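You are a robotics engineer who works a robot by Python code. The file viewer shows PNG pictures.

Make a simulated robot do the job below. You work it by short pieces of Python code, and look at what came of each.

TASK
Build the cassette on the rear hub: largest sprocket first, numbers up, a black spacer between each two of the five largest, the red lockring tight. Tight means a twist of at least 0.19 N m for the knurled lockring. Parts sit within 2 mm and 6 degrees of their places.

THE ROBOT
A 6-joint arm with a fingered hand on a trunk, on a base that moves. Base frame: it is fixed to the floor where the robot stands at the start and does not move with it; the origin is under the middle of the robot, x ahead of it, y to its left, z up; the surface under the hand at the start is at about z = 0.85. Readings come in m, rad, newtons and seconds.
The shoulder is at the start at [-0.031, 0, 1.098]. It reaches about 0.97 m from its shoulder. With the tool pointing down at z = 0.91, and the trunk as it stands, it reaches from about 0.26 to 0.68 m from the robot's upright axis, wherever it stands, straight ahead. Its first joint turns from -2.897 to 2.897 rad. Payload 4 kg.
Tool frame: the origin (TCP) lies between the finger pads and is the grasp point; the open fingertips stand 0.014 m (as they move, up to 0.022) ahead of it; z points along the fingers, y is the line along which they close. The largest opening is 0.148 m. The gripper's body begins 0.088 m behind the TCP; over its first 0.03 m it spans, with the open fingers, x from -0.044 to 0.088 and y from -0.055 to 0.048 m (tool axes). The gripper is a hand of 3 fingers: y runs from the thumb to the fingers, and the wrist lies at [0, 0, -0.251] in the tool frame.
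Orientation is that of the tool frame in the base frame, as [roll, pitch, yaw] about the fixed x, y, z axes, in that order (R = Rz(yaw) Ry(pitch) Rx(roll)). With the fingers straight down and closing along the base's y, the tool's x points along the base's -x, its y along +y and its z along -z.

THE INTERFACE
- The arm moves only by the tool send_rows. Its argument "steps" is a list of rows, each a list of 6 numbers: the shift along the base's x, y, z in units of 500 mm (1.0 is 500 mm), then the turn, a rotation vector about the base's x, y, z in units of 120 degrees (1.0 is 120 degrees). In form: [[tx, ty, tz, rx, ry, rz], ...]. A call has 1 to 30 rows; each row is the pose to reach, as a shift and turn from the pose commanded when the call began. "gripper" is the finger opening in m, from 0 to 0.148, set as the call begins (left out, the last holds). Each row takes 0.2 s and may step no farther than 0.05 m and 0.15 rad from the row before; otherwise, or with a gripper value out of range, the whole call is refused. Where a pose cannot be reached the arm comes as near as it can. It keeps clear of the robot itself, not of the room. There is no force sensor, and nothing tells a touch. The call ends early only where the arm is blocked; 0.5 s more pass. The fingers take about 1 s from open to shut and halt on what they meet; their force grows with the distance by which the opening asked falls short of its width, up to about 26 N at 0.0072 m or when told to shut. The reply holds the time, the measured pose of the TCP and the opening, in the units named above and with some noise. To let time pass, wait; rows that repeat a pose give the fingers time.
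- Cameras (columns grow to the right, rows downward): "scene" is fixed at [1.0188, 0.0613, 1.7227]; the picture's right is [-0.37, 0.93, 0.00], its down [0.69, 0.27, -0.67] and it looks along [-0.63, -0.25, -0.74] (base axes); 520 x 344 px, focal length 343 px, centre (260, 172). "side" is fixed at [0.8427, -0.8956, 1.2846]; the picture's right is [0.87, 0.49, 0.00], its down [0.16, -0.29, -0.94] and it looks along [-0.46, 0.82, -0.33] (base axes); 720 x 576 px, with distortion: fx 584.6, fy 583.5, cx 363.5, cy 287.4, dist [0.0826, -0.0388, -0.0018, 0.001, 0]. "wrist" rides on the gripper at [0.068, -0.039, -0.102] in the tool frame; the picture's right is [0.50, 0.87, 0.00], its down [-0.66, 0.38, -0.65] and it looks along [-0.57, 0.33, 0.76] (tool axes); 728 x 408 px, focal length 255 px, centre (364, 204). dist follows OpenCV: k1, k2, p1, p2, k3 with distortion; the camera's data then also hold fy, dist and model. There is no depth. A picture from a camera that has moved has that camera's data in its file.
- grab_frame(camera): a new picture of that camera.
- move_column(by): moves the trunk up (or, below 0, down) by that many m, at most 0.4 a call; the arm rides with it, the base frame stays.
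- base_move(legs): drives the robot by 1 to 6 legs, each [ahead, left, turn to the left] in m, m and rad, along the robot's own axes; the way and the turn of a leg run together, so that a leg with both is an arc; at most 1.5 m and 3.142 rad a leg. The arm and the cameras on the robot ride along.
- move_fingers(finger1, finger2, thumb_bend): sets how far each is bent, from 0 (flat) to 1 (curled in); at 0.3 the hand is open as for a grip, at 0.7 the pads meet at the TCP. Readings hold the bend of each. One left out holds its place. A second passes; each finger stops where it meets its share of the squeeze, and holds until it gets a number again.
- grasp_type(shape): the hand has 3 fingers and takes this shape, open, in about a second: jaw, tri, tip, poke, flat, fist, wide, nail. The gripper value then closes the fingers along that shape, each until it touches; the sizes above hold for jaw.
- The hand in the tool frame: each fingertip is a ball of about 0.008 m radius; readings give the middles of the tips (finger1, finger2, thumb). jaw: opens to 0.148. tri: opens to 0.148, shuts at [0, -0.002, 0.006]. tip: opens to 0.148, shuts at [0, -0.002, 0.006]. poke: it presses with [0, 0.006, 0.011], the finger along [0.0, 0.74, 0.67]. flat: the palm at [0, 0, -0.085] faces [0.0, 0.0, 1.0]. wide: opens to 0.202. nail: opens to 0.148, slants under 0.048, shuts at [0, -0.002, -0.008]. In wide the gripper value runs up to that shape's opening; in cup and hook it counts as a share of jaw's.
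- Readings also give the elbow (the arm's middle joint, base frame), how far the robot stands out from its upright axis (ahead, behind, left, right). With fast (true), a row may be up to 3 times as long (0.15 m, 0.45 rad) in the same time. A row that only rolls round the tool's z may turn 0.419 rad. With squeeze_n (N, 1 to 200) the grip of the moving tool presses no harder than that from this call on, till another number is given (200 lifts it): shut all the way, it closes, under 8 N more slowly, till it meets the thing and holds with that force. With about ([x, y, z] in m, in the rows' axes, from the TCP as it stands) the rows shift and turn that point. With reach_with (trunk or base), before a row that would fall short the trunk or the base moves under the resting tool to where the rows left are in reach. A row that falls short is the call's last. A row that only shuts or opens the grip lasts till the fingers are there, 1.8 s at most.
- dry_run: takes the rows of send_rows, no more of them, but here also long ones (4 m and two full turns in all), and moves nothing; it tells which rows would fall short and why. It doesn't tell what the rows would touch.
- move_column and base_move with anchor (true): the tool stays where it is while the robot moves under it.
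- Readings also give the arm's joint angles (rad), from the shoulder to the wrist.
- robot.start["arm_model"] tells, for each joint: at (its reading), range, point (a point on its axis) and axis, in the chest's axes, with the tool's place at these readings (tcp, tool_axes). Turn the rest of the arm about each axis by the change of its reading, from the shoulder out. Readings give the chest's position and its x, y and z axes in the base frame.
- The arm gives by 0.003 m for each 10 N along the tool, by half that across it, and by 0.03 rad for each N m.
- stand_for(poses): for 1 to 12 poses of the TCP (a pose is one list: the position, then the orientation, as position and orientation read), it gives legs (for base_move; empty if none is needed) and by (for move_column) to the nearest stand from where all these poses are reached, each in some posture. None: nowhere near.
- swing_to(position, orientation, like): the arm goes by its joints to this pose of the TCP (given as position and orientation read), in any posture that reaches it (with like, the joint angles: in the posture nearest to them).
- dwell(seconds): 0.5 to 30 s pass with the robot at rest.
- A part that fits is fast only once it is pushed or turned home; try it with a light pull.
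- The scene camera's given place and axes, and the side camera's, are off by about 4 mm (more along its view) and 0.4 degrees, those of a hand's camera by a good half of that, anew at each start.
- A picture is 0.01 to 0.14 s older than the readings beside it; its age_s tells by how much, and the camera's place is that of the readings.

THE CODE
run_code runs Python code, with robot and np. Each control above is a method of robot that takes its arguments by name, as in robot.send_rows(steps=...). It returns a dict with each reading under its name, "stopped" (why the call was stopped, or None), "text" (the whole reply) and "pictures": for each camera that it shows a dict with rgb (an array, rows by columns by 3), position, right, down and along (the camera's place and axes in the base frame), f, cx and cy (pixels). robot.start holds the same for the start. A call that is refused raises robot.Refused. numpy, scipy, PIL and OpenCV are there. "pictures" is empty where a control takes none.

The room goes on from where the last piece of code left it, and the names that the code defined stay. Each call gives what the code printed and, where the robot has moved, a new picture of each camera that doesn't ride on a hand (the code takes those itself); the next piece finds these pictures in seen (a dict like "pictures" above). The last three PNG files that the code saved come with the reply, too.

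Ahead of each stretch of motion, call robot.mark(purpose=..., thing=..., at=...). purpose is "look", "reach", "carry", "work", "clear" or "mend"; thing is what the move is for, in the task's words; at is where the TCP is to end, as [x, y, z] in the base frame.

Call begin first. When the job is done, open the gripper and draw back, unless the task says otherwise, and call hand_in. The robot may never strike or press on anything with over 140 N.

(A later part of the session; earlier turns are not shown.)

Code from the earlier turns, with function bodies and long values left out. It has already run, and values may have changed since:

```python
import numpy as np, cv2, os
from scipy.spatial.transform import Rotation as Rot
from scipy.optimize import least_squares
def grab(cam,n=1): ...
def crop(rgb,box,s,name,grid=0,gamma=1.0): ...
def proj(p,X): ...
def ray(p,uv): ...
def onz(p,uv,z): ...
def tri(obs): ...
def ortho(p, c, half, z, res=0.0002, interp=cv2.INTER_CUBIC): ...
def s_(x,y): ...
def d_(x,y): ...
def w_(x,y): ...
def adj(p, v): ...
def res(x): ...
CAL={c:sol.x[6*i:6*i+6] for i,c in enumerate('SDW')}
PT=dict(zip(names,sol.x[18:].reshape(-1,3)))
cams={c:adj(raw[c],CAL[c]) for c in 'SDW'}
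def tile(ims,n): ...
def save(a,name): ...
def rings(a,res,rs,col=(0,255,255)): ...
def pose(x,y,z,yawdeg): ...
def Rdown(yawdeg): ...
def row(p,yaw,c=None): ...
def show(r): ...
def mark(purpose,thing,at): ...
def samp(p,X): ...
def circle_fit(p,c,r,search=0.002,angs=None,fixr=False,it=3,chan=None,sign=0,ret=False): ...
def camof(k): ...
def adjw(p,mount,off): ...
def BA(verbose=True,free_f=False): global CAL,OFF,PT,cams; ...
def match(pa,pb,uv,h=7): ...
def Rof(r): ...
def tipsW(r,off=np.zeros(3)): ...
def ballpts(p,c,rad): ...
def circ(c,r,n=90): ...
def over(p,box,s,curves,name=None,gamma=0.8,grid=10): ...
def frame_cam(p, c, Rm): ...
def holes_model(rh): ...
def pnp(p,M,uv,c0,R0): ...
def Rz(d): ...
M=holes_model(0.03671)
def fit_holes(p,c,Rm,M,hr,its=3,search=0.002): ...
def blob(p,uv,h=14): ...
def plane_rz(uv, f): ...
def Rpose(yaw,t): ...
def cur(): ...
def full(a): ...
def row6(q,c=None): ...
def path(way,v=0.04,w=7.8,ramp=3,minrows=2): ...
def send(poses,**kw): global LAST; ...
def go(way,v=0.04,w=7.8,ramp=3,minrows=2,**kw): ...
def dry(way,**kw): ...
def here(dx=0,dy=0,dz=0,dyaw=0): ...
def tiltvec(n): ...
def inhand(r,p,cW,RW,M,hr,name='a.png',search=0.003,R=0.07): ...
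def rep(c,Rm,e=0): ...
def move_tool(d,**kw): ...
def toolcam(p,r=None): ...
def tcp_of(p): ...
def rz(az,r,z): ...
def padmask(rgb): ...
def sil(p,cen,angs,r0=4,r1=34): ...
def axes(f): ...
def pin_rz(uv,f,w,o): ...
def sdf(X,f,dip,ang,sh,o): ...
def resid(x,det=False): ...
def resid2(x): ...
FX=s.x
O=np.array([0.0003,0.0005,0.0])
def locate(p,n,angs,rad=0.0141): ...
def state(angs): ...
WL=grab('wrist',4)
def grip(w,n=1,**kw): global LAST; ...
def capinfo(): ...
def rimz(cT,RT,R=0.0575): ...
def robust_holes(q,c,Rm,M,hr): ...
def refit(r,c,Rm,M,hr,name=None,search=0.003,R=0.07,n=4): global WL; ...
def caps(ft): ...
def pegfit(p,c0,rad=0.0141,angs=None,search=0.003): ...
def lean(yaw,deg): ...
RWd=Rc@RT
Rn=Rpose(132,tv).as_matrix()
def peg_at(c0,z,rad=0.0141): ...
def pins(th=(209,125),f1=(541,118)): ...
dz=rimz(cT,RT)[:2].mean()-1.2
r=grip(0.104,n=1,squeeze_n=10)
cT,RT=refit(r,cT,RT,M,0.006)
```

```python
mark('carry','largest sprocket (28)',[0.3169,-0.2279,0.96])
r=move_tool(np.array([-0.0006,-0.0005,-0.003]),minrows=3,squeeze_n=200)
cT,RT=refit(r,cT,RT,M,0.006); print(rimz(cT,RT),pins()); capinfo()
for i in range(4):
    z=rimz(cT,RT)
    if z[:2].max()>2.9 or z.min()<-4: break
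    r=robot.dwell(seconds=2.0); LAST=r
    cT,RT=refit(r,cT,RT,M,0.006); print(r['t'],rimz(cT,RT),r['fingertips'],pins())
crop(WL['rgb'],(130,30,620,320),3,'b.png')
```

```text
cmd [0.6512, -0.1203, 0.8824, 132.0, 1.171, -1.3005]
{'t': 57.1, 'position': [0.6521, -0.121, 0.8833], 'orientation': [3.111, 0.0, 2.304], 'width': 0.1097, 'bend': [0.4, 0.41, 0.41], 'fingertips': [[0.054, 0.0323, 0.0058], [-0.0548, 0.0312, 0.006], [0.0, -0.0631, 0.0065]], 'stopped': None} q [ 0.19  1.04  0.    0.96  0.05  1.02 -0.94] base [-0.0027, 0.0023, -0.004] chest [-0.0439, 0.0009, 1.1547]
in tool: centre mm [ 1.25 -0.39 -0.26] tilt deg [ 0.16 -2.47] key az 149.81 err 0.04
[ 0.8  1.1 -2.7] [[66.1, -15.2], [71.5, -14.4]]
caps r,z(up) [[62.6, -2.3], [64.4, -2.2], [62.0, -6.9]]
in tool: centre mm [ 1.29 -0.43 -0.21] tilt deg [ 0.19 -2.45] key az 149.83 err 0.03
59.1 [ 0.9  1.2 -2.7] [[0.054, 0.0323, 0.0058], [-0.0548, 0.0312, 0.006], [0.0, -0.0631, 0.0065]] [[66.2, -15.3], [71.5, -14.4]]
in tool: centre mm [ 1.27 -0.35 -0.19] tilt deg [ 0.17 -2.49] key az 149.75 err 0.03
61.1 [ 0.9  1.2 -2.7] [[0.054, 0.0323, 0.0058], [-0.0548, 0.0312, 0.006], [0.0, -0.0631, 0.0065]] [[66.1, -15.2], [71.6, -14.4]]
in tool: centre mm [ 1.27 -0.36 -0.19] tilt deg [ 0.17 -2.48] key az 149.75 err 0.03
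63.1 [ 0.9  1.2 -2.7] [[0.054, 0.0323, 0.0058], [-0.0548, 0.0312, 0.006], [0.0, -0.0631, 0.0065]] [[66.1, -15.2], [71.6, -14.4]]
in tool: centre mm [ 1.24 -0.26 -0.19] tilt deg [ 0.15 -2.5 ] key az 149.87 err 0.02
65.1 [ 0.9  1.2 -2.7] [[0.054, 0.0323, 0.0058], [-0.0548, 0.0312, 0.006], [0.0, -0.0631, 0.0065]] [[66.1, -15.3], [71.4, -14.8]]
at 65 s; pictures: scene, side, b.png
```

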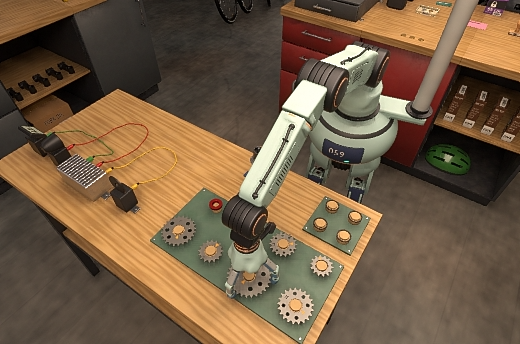

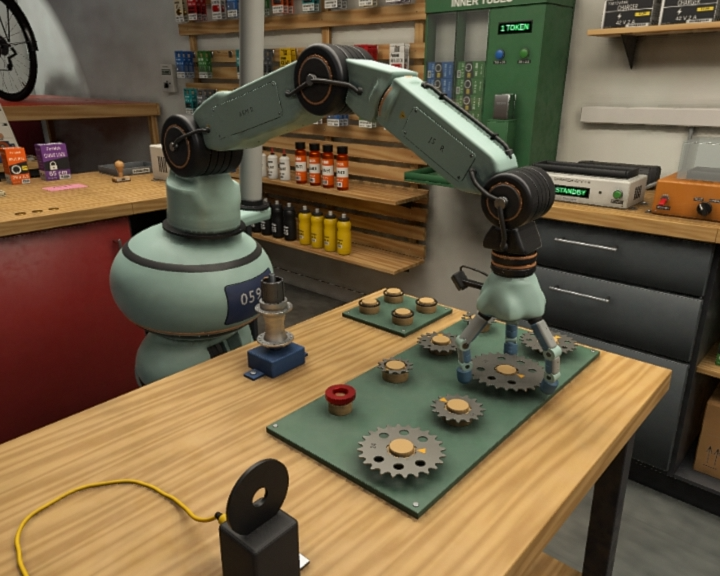

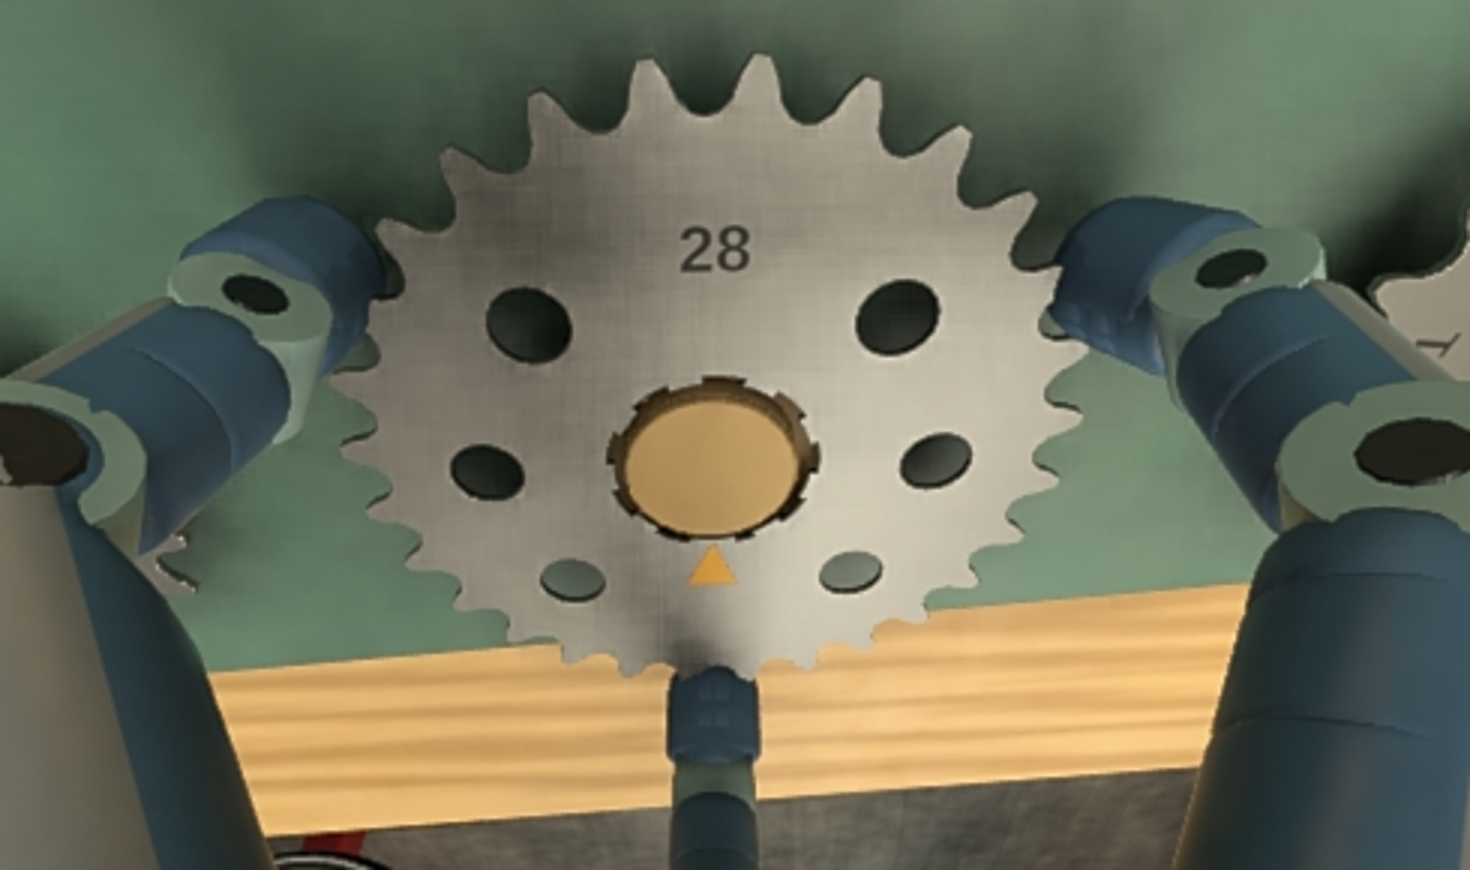

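```python
H=PT['axle'].copy()
cs=[circ([H[0],H[1],z],r_) for z,r_ in[(0.997,0.016),(0.997,0.0175),(0.960,0.0175),(0.960,0.021),(H[2],0.005)]]
over(cams['D'],(245,268,300,320),18,cs,'a.png',0.55)
print(tri([(cams['S'],np.array((261.6,146.8))),(cams['D'],np.array((265.6,277.3))),(cams['W'],np.array((324.3,50.3)))]))
save(tile([rings(ortho(cams[k],H,0.025,0.997,0.00007),0.00007,[0.016,0.0175]) for k in ['W','W1']],2),'b.png')
def pose_for(cT,RT,cW,keydeg,yaw_near):
    Rt=Rz(keydeg)@RT.T
    tv=tiltvec(-Rt[:,2]); R0=Rot.from_rotvec(-np.radians([*tv,0])).as_matrix()@Rt
    yaw=np.degrees(np.arctan2(R0[1,0],R0[0,0])); yaw=yaw+360*np.round((yaw_near-yaw)/360)
    return np.r_[np.array(cW)-Rt@cT,yaw,tv]
Q=pose_for(cT,RT,[H[0]-0.0012,H[1]+0.0003,1.006],168,-40); print(Q)
c0=cur()
way=[c0+[0,0,0.05,0,0,0],np.r_[0.56,-0.15,1.02,100,c0[4:]*0.6],np.r_[0.40,-0.20,1.05,0,Q[4:]*0.6],Q+[0,0,0.035,0,0,0],Q]
P=dry(way,v=0.025); print(np.round(P,3))
```

```text
(array([ 0.30183577, -0.22509419,  0.99713806]), [array([0.01, 0.21]), array([-0.09, -0.35]), array([-0.13, -0.34])])
[  0.31462758  -0.2269281    1.00582387 -42.15308812  -1.7507933    1.7873127 ]
28 rows every row is in reach
[[  0.651  -0.12    0.891 132.      1.171  -1.301]
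 [  0.651  -0.12    0.907 131.847   1.169  -1.298]
 [  0.644  -0.123   0.93  129.418   1.133  -1.259]
 [  0.63   -0.127   0.95  124.575   1.062  -1.18 ]
 [  0.614  -0.132   0.968 118.914   0.979  -1.088]
 [  0.596  -0.138   0.984 112.607   0.886  -0.984]
 [  0.579  -0.144   0.998 104.968   0.765  -0.853]
 [  0.563  -0.149   1.007  97.284   0.639  -0.717]
 [  0.548  -0.154   1.014  89.601   0.51   -0.58 ]
 [  0.534  -0.158   1.02   81.918   0.379  -0.44 ]
 [  0.52   -0.162   1.025  74.235   0.248  -0.3  ]
 [  0.507  -0.167   1.029  66.552   0.115  -0.16 ]
 [  0.494  -0.171   1.032  58.869  -0.019  -0.018]
 [  0.482  -0.174   1.035  51.187  -0.153   0.124]
 [  0.47   -0.178   1.037  43.504  -0.288   0.266]
 [  0.457  -0.182   1.039  35.821  -0.422   0.408]
 [  0.445  -0.186   1.041  28.138  -0.556   0.549]
 [  0.432  -0.19    1.043  20.455  -0.69    0.69 ]
 [  0.419  -0.194   1.044  12.772  -0.823   0.83 ]
 [  0.406  -0.198   1.045   5.089  -0.956   0.969]
 [  0.392  -0.203   1.046  -2.594  -1.088   1.107]
 [  0.378  -0.207   1.046 -10.277  -1.219   1.243]
 [  0.364  -0.212   1.046 -17.96   -1.349   1.377]
 [  0.348  -0.216   1.044 -25.644  -1.477   1.507]
 [  0.333  -0.221   1.041 -33.327  -1.604   1.638]
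 [  0.317  -0.226   1.03  -40.876  -1.73    1.766]
 [  0.315  -0.227   1.014 -42.153  -1.751   1.787]
 [  0.315  -0.227   1.006 -42.153  -1.751   1.787]]
at 65 s; pictures: scene, side, a.png, b.png
```

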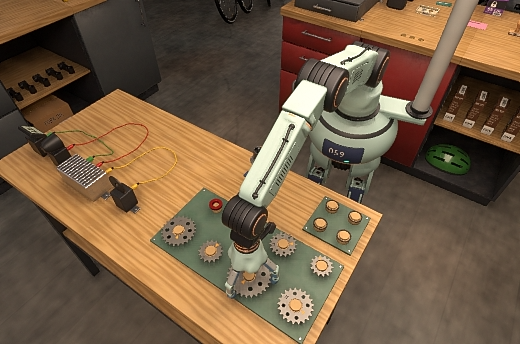

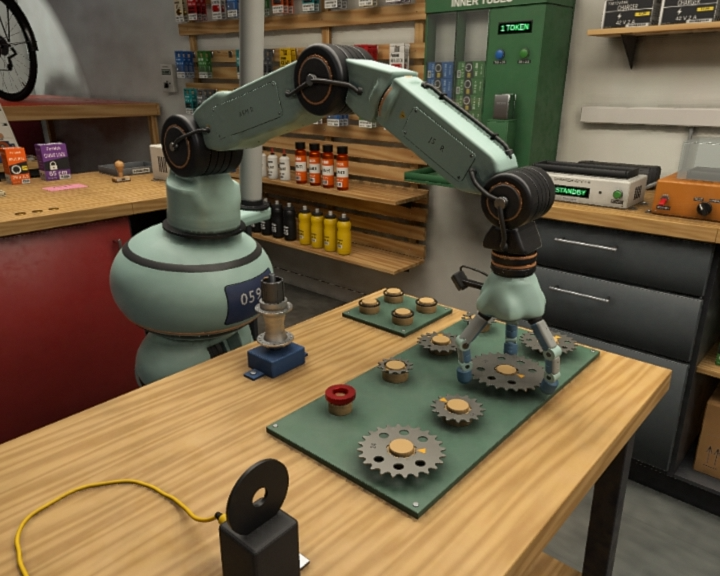

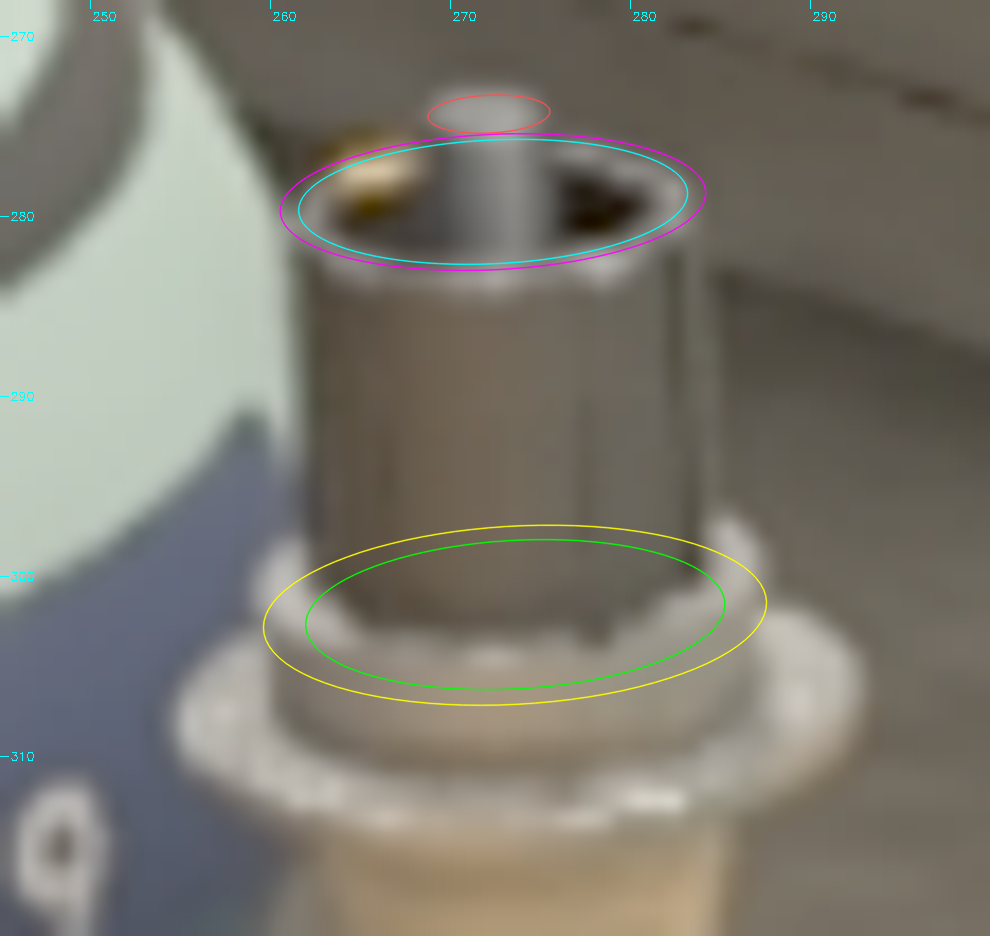

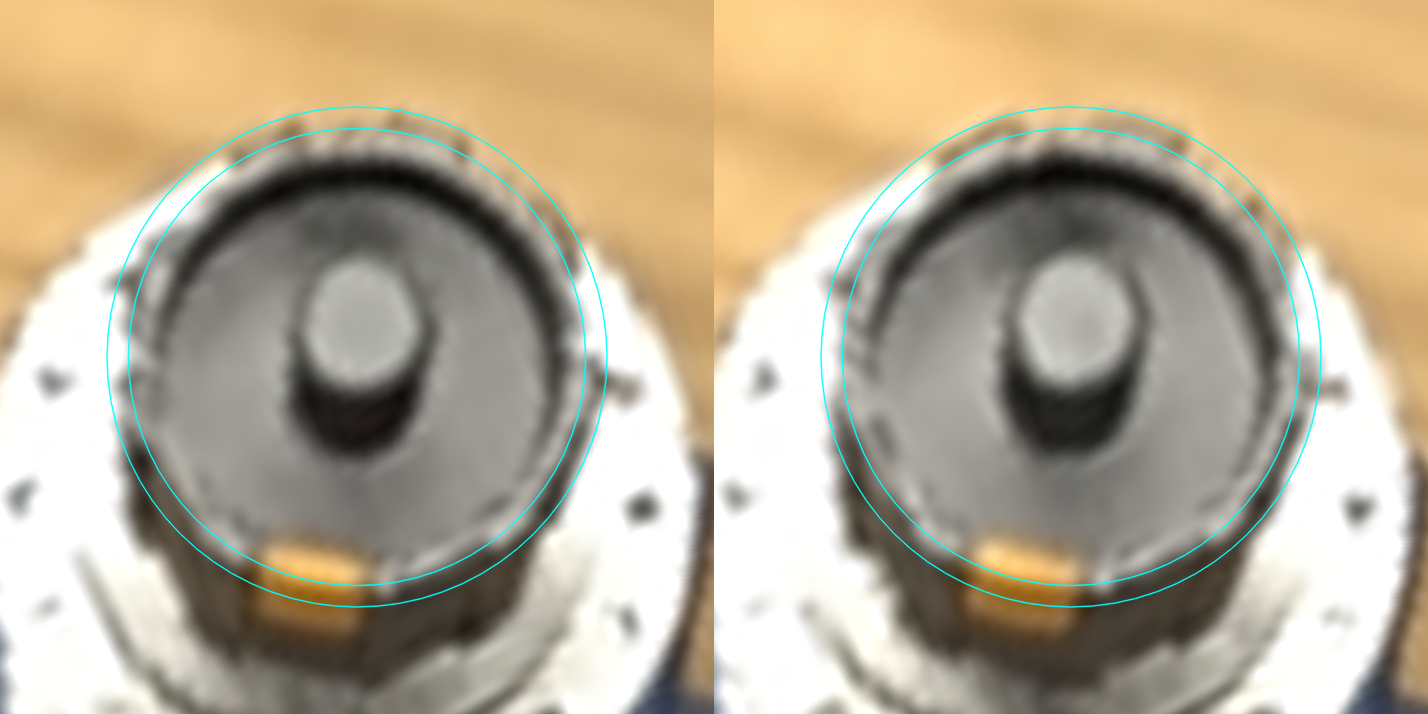

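```python
way[-1]=Q+[0,0,-0.002,0,0,0]
r=go(way,v=0.025)
cT,RT=refit(r,cT,RT,M,0.006,n=8); print(tcp_of(WL)[0],rimz(cT,RT))
crop(WL['rgb'],(130,30,620,320),3,'b.png')
crop(WL['rgb'],(320,140,420,235),12,'a.png',10,0.7)
D13=grab('side',8); crop(D13['rgb'],(200,215,350,340),9,'c.png',10,0.7)
```

```text
cmd [0.3146, -0.2269, 1.0038, -42.1531, -1.7508, 1.7873]
{'t': 71.2, 'position': [0.3166, -0.2262, 1.0048], 'orientation': [3.098, 0.003, -0.732], 'width': 0.1098, 'bend': [0.4, 0.41, 0.41], 'fingertips': [[0.054, 0.0323, 0.0058], [-0.0532, 0.0321, 0.0063], [0.0, -0.0631, 0.0065]], 'stopped': None} q [0.59 0.24 0.   2.13 0.02 0.7  1.7 ] base [-0.0027, 0.0023, -0.004] chest [-0.0439, 0.0009, 1.1547]
in tool: centre mm [ 1.14 -0.31 -0.09] tilt deg [-0.66 -2.71] key az 149.85 err 0.15
[ 0.316568   -0.22726688  1.0032469 ] [ 1.8  0.7 -2.8]
at 71 s; pictures: scene, side, b.png, a.png, c.png
```

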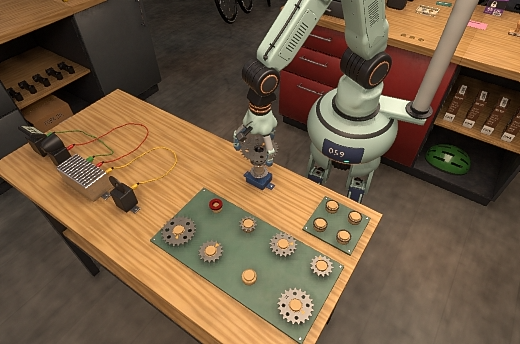

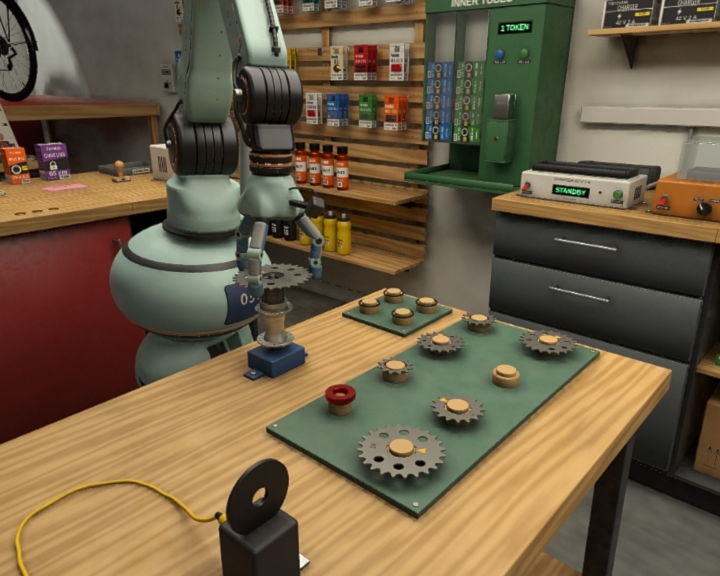

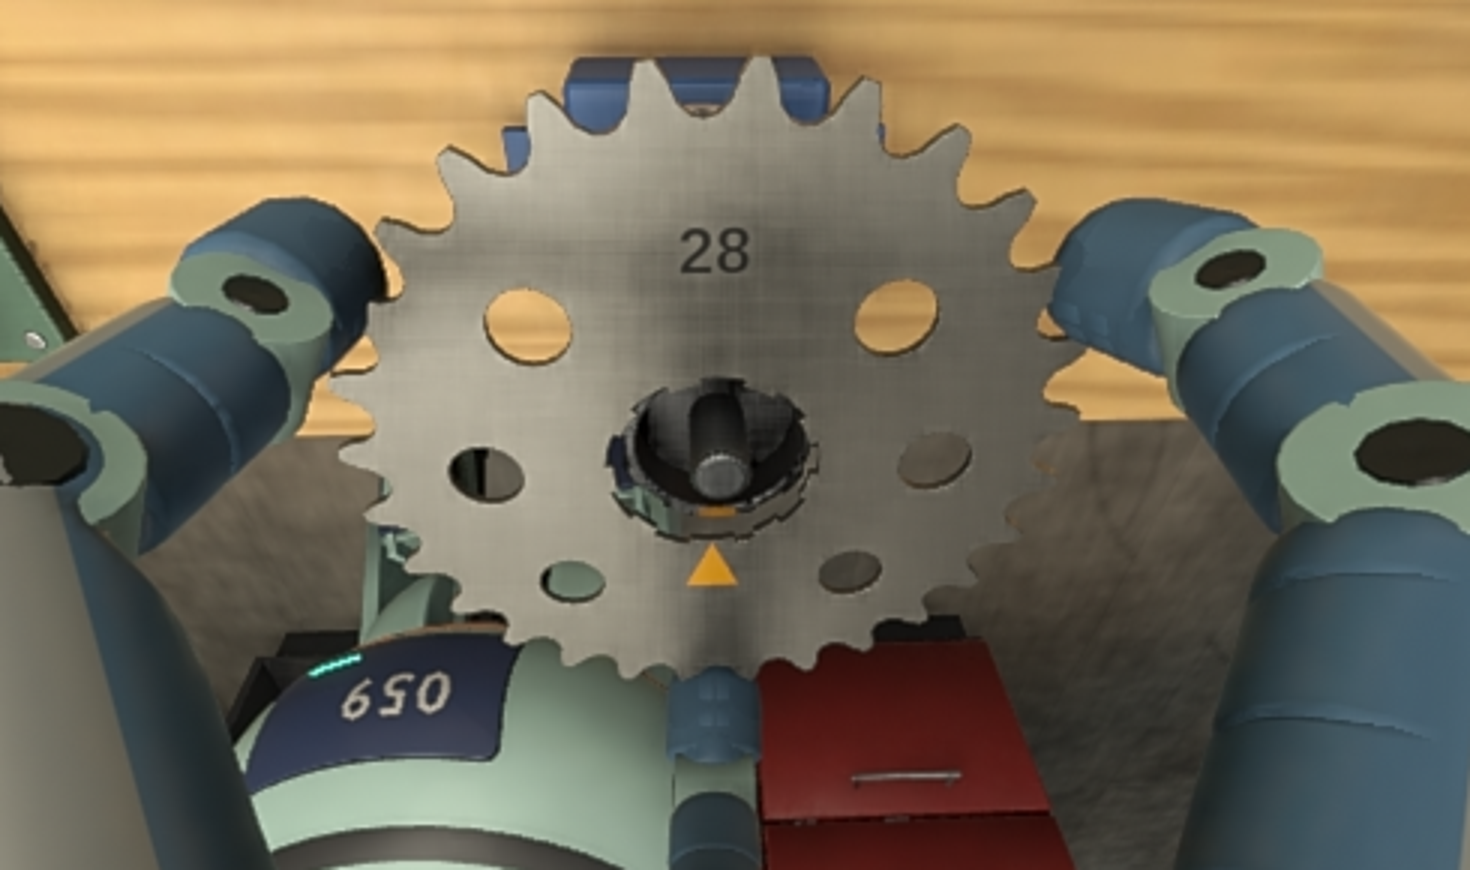

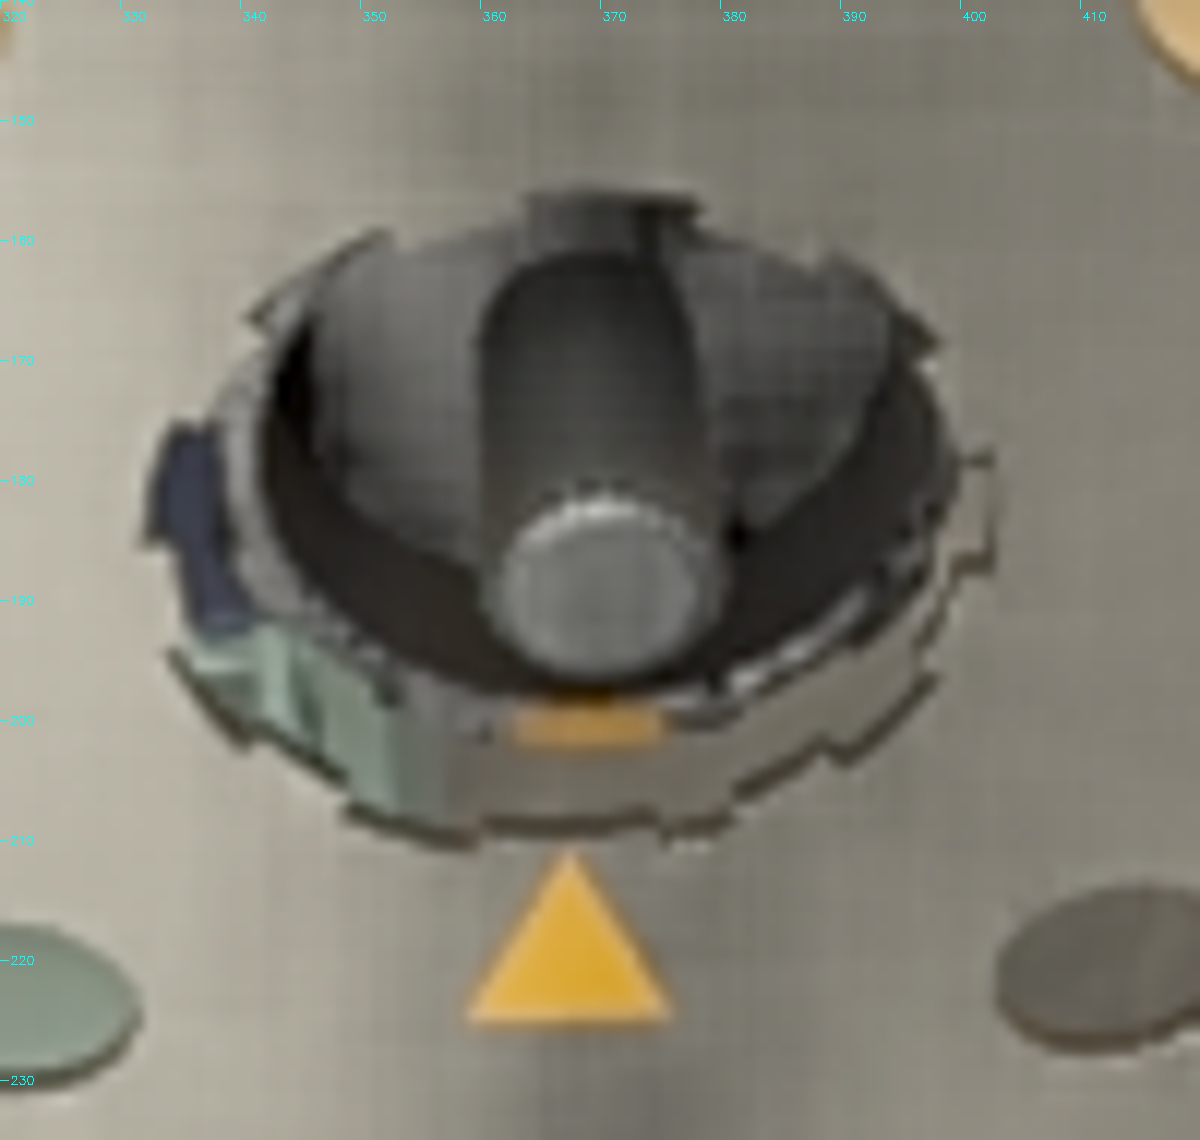

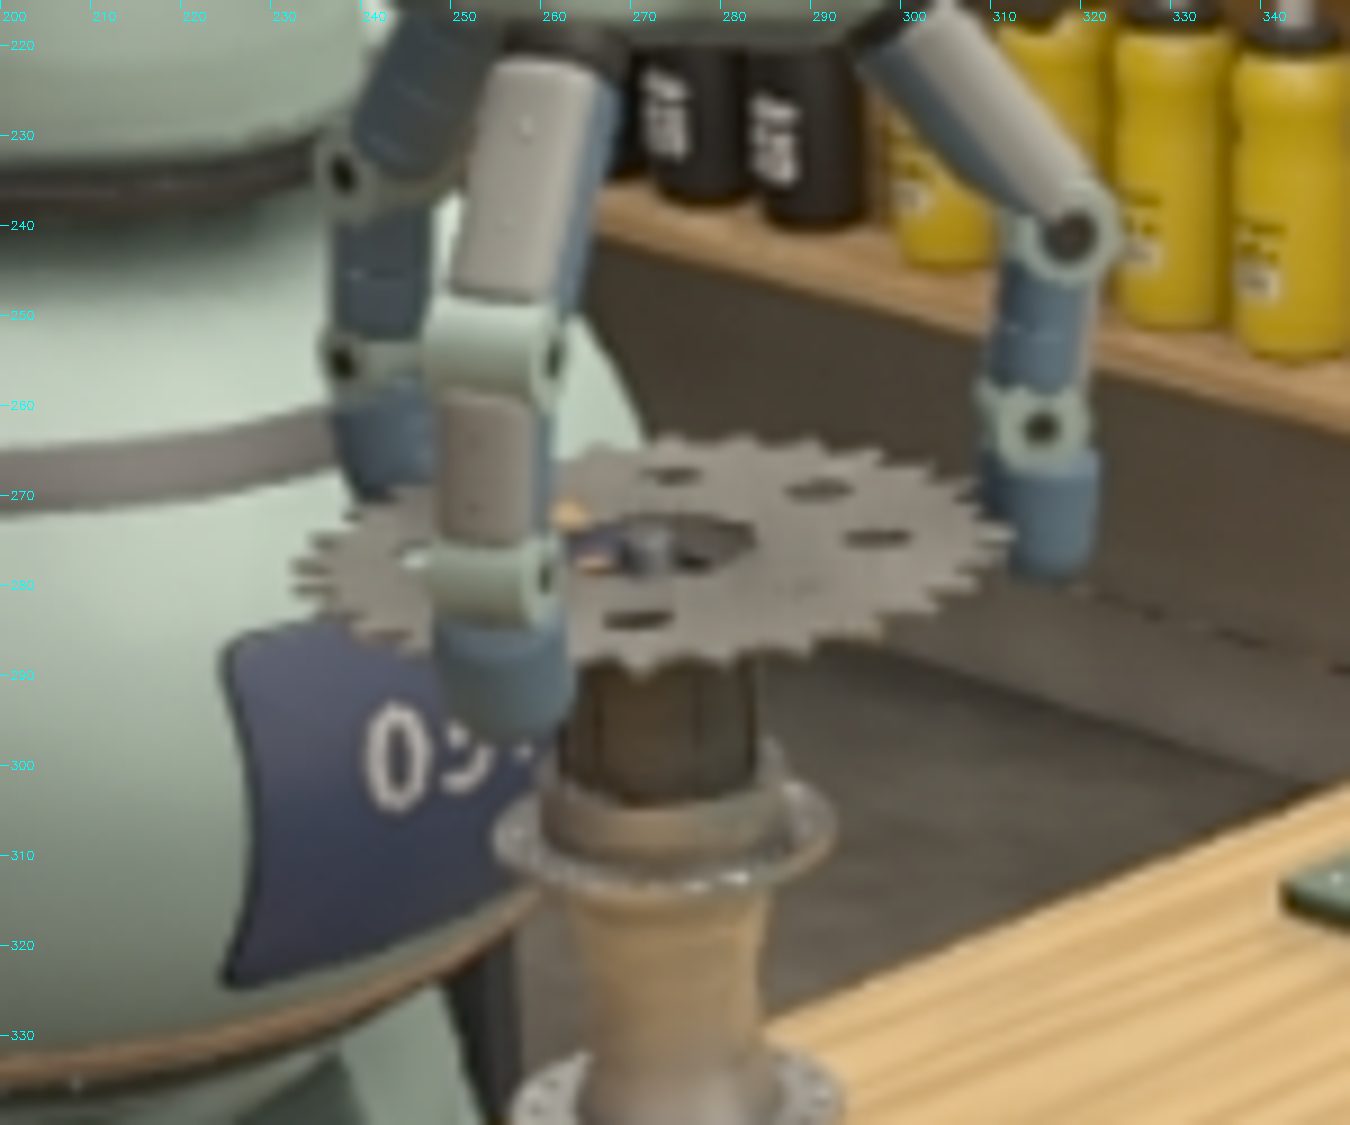

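```python
W13=WL; R13=r; S13=grab('scene',8)
cT=np.array([1.24,-0.28,-0.15])/1000
def RT_from(tilt,az):
    n=np.array([*np.radians(tilt),1.0]); n/=np.linalg.norm(n); z=-n; x=np.array([np.cos(np.radians(az)),np.sin(np.radians(az)),0]); x[2]=-(x@z)/z[2]; x/=np.linalg.norm(x)
    return np.stack([x,np.cross(z,x),z],1)
RT=RT_from([0.1,-2.5],149.85)
TC=toolcam(W13); q=frame_cam(TC,cT,RT)
tw,Rw=tcp_of(W13)
def dark_centroid(p,uv,hx,hy):
    x0,y0=int(round(uv[0]))-hx,int(round(uv[1]))-hy
    g=p['rgb'][y0:y0+2*hy,x0:x0+2*hx].astype(float).mean(2); w=np.maximum(np.median(np.r_[g[0],g[-1]])-g-12,0)
    J,I=np.meshgrid(np.arange(2*hx)+.5,np.arange(2*hy)+.5); return np.array([x0+(w*J).sum()/w.sum(),y0+(w*I).sum()/w.sum()])
pD=adj(D13,CAL['D'])
Xw=tw+(cT+M@RT.T)@Rw.T; print(np.round(proj(pD,Xw),1))
obs=[dark_centroid(D13,np.array(u)/9+[200,215],5,2) for u in [(668,474),(817,489),(877,538),(637,619)]]; print(np.round(obs,2))
idx=[np.argmin(np.linalg.norm(proj(pD,Xw)-o,axis=1)) for o in obs]
ax_c,ax_r,e=circle_fit(q,onz(q,(370.2,188.5),0.0),0.0046,0.001); print(ax_c,ax_r,e); ax_uv=proj(q,ax_c)[0]; print(ax_uv)
def f(x):
    t=tw+x; pw=dict(TC); pw['position']=t+Rw@TC['position']
    for k in['right','down','along']: pw[k]=Rw@TC[k]
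    return np.r_[(proj(pD,Xw[idx]+x)-obs).ravel()/0.25,(proj(pw,H)[0]-ax_uv)/0.2,x/0.0015]
s=least_squares(f,np.zeros(3),x_scale=.001); print(s.x,np.round(s.fun,1))
tw2=tw+s.x; cw=tw2+Rw@cT; print('tcp',tw2,'disc',cw,'disc-hub',(cw-H)*1000)
pw=dict(TC); pw['position']=tw2+Rw@TC['position']
for k in['right','down','along']: pw[k]=Rw@TC[k]
save(tile([rings(ortho(pw,H,0.022,z,0.00006),0.00006,[0.015,0.016,0.0173]) for z in [0.9962,cw[2]]],2),'a.png')
```

```text
[[247.7 275.8]
 [253.3 281.3]
 [270.8 283.4]
 [297.3 274.7]
 [290.8 269.4]
 [274.3 267.6]]
[[274.85 267.9 ]
 [291.08 269.55]
 [297.59 274.87]
 [271.05 283.89]]
[0.00198489 0.00127512 0.        ] 0.0045339114062600844 0.10977740025990175
[370.29227972 189.04773336]
[-0.00017434  0.00106426 -0.0007389 ] [-0.9 -0.   0.2  0.6  0.2  0.3  0.6 -0.9 -0.1  0.  -0.1  0.7 -0.5]
tcp [ 0.31639367 -0.22620261  1.002508  ] disc [ 0.31750753 -0.22681895  1.00264196] disc-hub [ 0.58134205  1.04493209 -2.00518524]
at 71 s; pictures: a.png
```

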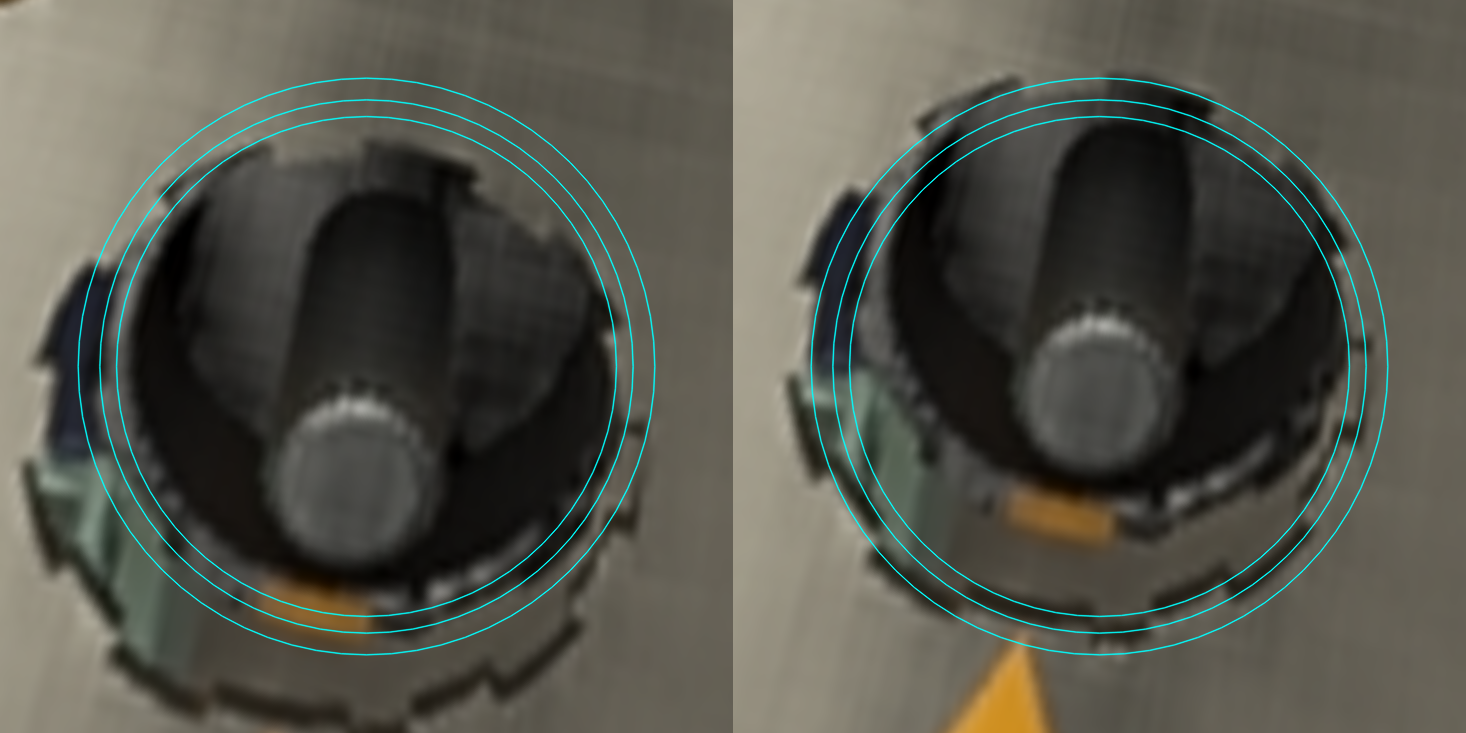

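```python
r=go([here(-0.0006,-0.0011,-0.004)],minrows=3)
def hubview(n=8,zrel=None,show_=True):
    global WL
    WL=grab('wrist',n); TC=toolcam(WL); q=frame_cam(TC,cT,RT)
    return q
q=hubview()
rep(*fit_holes(toolcam(WL),cT,RT,M,0.006))
crop(WL['rgb'],(320,140,420,235),12,'a.png',10,0.7)
for zz in [0.006]:
    cc,rr,e=circle_fit(q,onz(q,(368.5,195),zz),0.0044,0.001); print('axle',cc*1000,rr,e)
save(tile([rings(ortho(q,(0,0),0.022,z,0.00006),0.00006,[0.0145,0.016,0.0173]) for z in [-0.0031,0]],2),'b.png')
```

```text
cmd [0.314, -0.228, 0.9998, -42.1531, -1.7508, 1.7873]
{'t': 72.1, 'position': [0.3167, -0.2288, 1.0008], 'orientation': [3.098, 0.001, -0.73], 'width': 0.1098, 'bend': [0.4, 0.41, 0.41], 'fingertips': [[0.054, 0.0323, 0.0058], [-0.0532, 0.0321, 0.0063], [0.0, -0.0631, 0.0065]], 'stopped': None} q [0.6  0.24 0.   2.13 0.02 0.69 1.69] base [-0.0027, 0.0023, -0.004] chest [-0.0439, 0.0009, 1.1547]
in tool: centre mm [ 1.18 -0.39 -0.18] tilt deg [-0.58 -2.67] key az 149.81 err 0.16
axle [ 0.10227382 -0.68815014  6.        ] 0.004488434409400212 0.11411392810654072
at 72 s; pictures: scene, side, a.png, b.png
```

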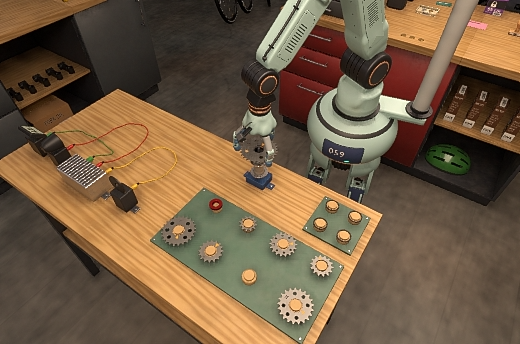

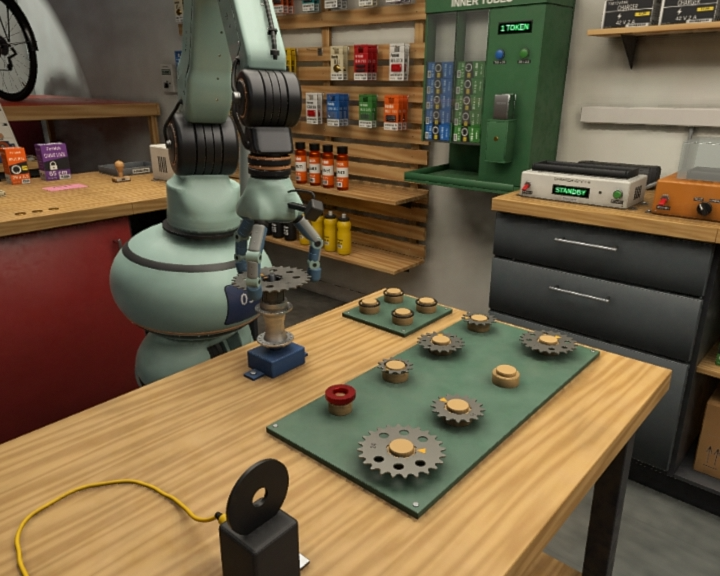

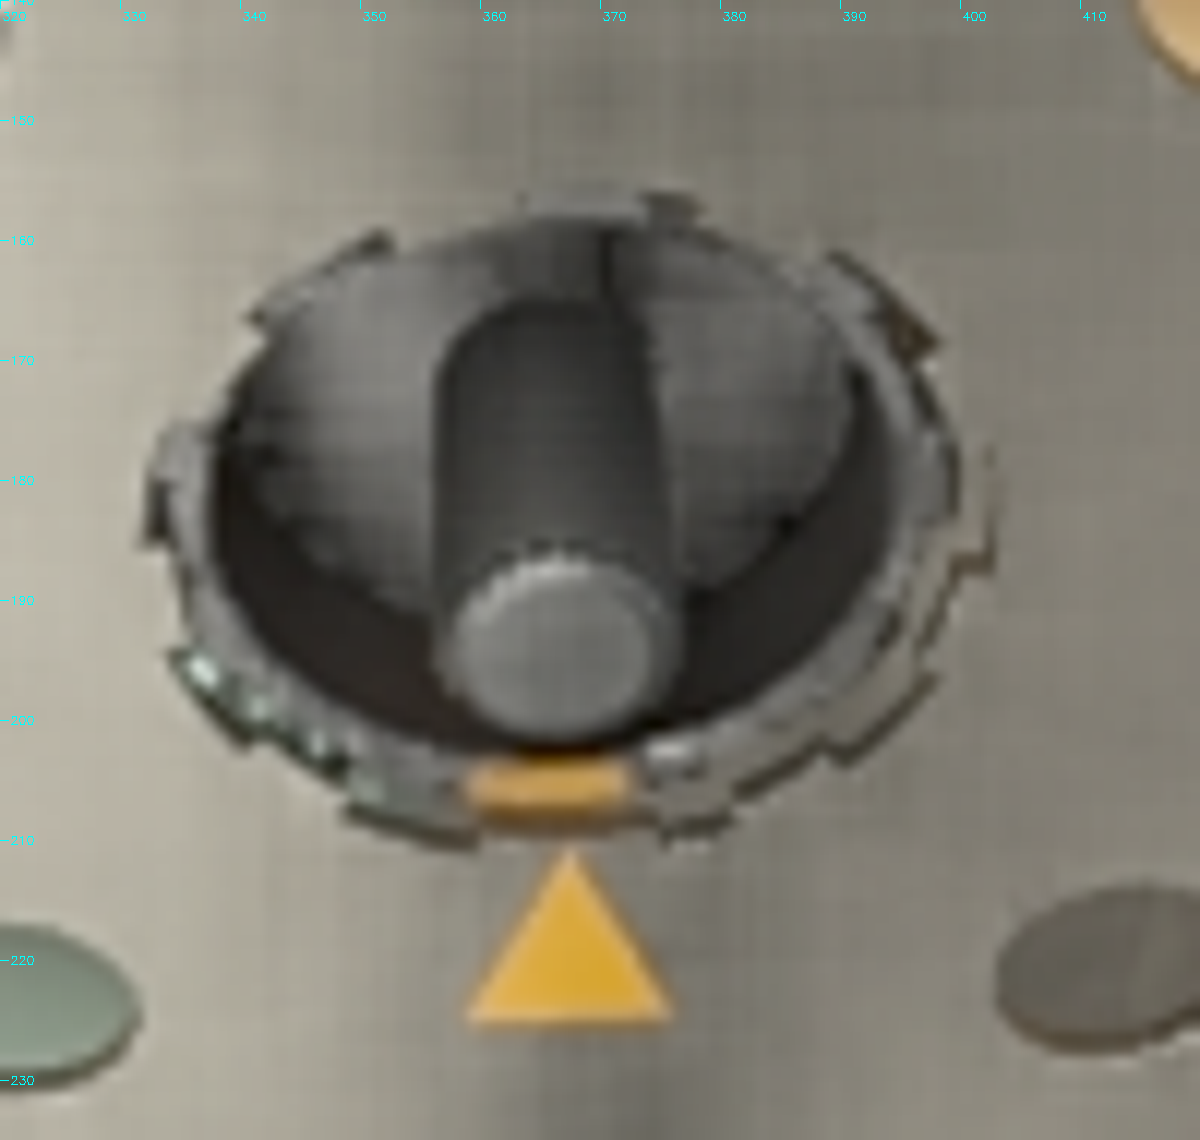

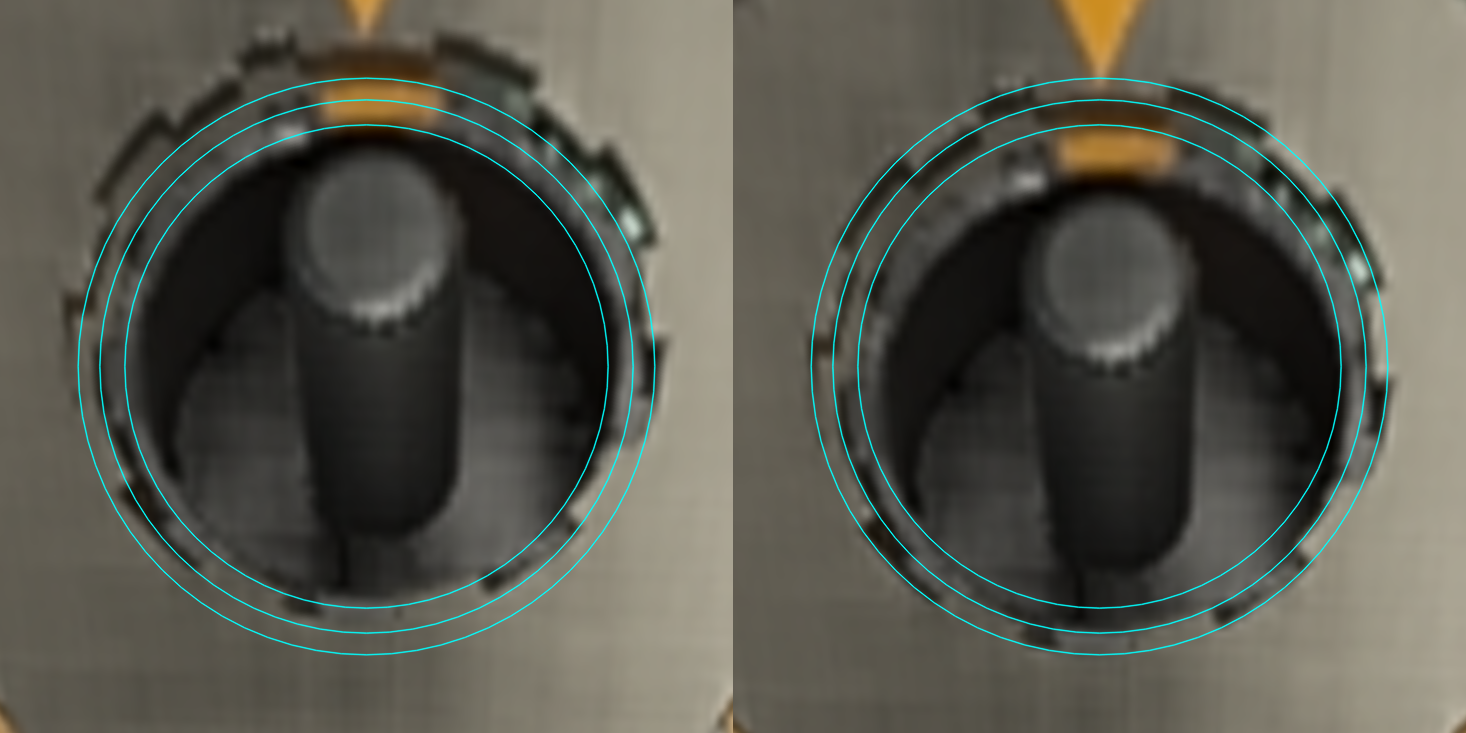

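```python
r=go([here(0.0,0.0008,-0.0010)],minrows=2)
q=hubview()
cc,rr,e=circle_fit(q,np.array([0,0,0.007]),0.0044,0.001); print('axle',cc*1000,rr,e)
cc,rr,e=circle_fit(q,np.array([0,0,-0.0021]),0.0142,0.0012,angs=np.r_[-110:-15:5,15:110:5],chan=[1,1,1],sign=1); print('rim',cc*1000,rr,e)
save(tile([rings(ortho(q,(0,0),0.022,z,0.00006),0.00006,[0.0142,0.016,0.0173]) for z in [-0.0021,0]],2),'b.png')
```

```text
cmd [0.314, -0.2272, 0.9988, -42.1531, -1.7508, 1.7873]
{'t': 72.9, 'position': [0.3152, -0.2281, 0.9991], 'orientation': [3.098, 0.001, -0.73], 'width': 0.1098, 'bend': [0.4, 0.41, 0.41], 'fingertips': [[0.054, 0.0323, 0.0058], [-0.0532, 0.0321, 0.0063], [0.0, -0.0631, 0.0065]], 'stopped': None} q [0.59 0.24 0.   2.13 0.02 0.69 1.7 ] base [-0.0027, 0.0023, -0.004] chest [-0.0439, 0.0008, 1.1547]
axle [-0.27738152 -0.06818474  7.        ] 0.004416129445582879 0.10746089057248184
rim [-0.30596927 -0.06837901 -2.1       ] 0.014545141001348797 0.13516901543025178
at 73 s; pictures: scene, side, b.png
```

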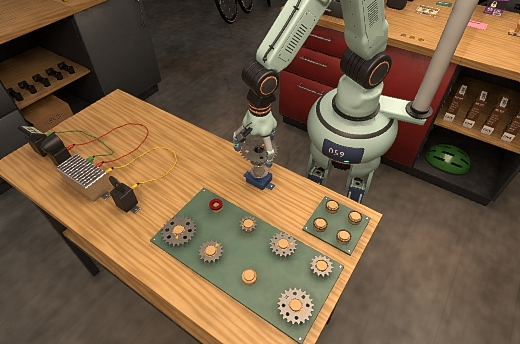

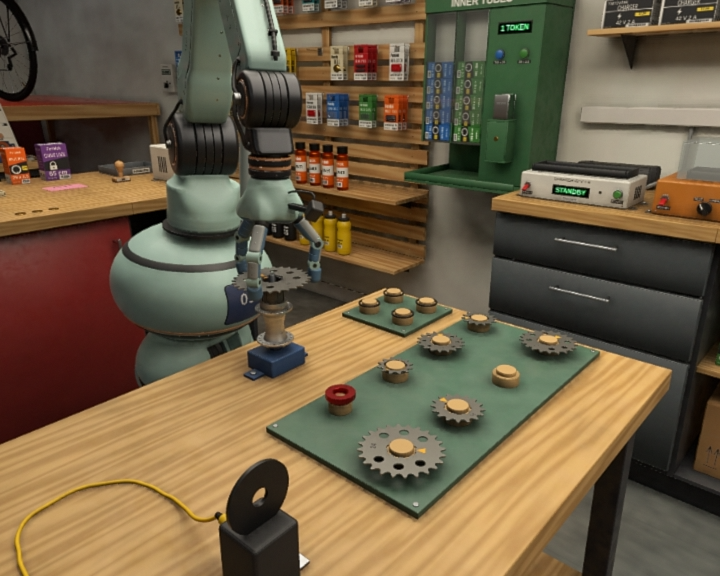

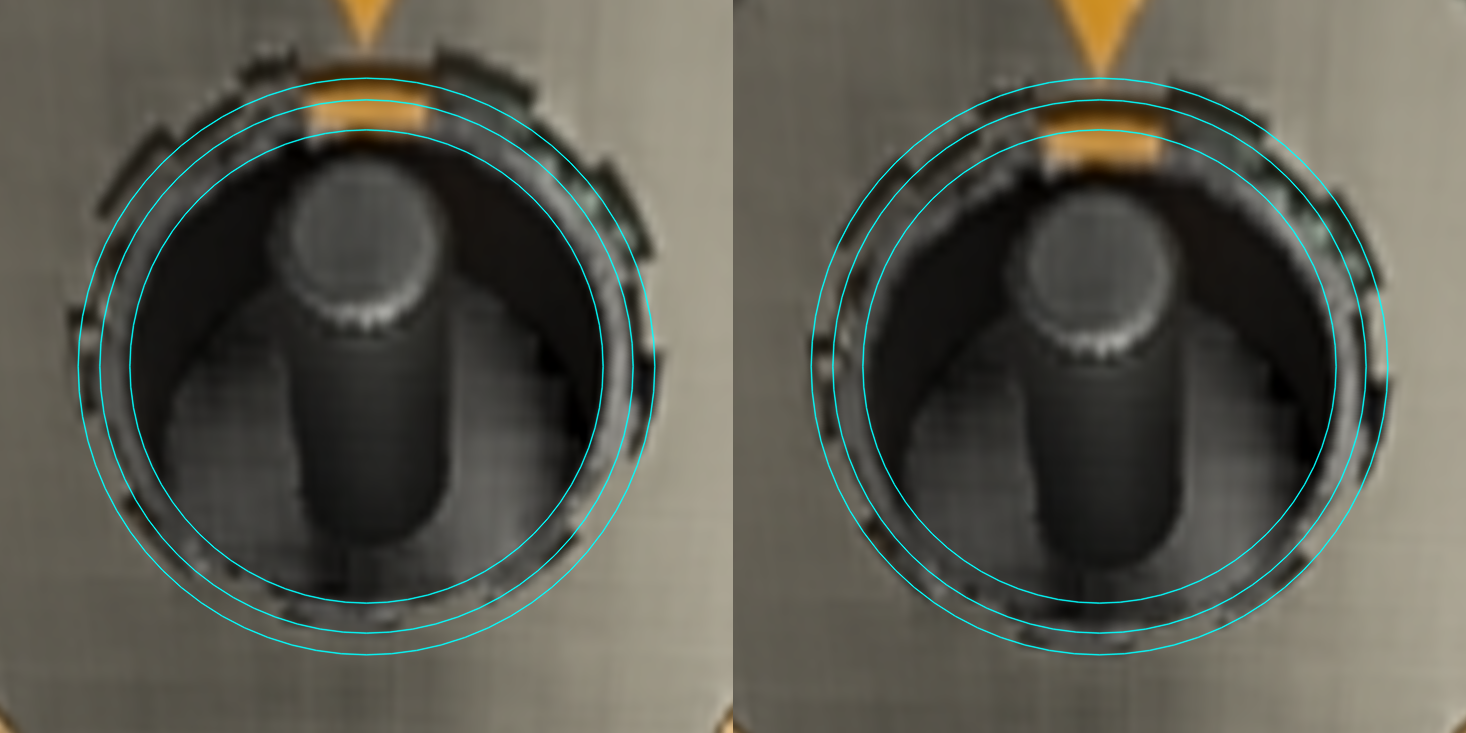

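```python
r=go([here(0.0002,0.0,-0.005)],v=0.0015,ramp=1)
q=hubview()
rep(*fit_holes(toolcam(WL),cT,RT,M,0.006))
cc,rr,e=circle_fit(q,np.array([0,0,0.012]),0.0044,0.001); print('axle',cc*1000,rr,e)
cc,rr,e=circle_fit(q,np.array([0,0,0.0029]),0.0142,0.0012,angs=np.r_[-110:-15:5,15:110:5],chan=[1,1,1],sign=1); print('rim',cc*1000,rr,e)
crop(WL['rgb'],(130,30,620,320),3,'b.png')
crop(WL['rgb'],(320,140,420,235),12,'a.png',10,0.7)
```

```text
cmd [0.3142, -0.2272, 0.9938, -42.1531, -1.7508, 1.7873]
{'t': 74.0, 'position': [0.3162, -0.2276, 0.9938], 'orientation': [3.098, 0.003, -0.73], 'width': 0.1098, 'bend': [0.4, 0.41, 0.41], 'fingertips': [[0.0545, 0.0317, 0.0057], [-0.0532, 0.0321, 0.0063], [0.0, -0.0637, 0.0069]], 'stopped': None} q [0.59 0.26 0.   2.13 0.02 0.68 1.7 ] base [-0.0027, 0.0023, -0.004] chest [-0.0439, 0.0008, 1.1547]
in tool: centre mm [ 1.55 -0.21 -0.23] tilt deg [-0.48 -2.6 ] key az 149.42 err 0.18
axle [ 0.15644606  0.52539694 12.        ] 0.004567455029704519 0.20025233084190175
rim [0.07999224 0.37349063 2.9       ] 0.014501370433254866 0.11923408853099349
at 74 s; pictures: scene, side, b.png, a.png
```

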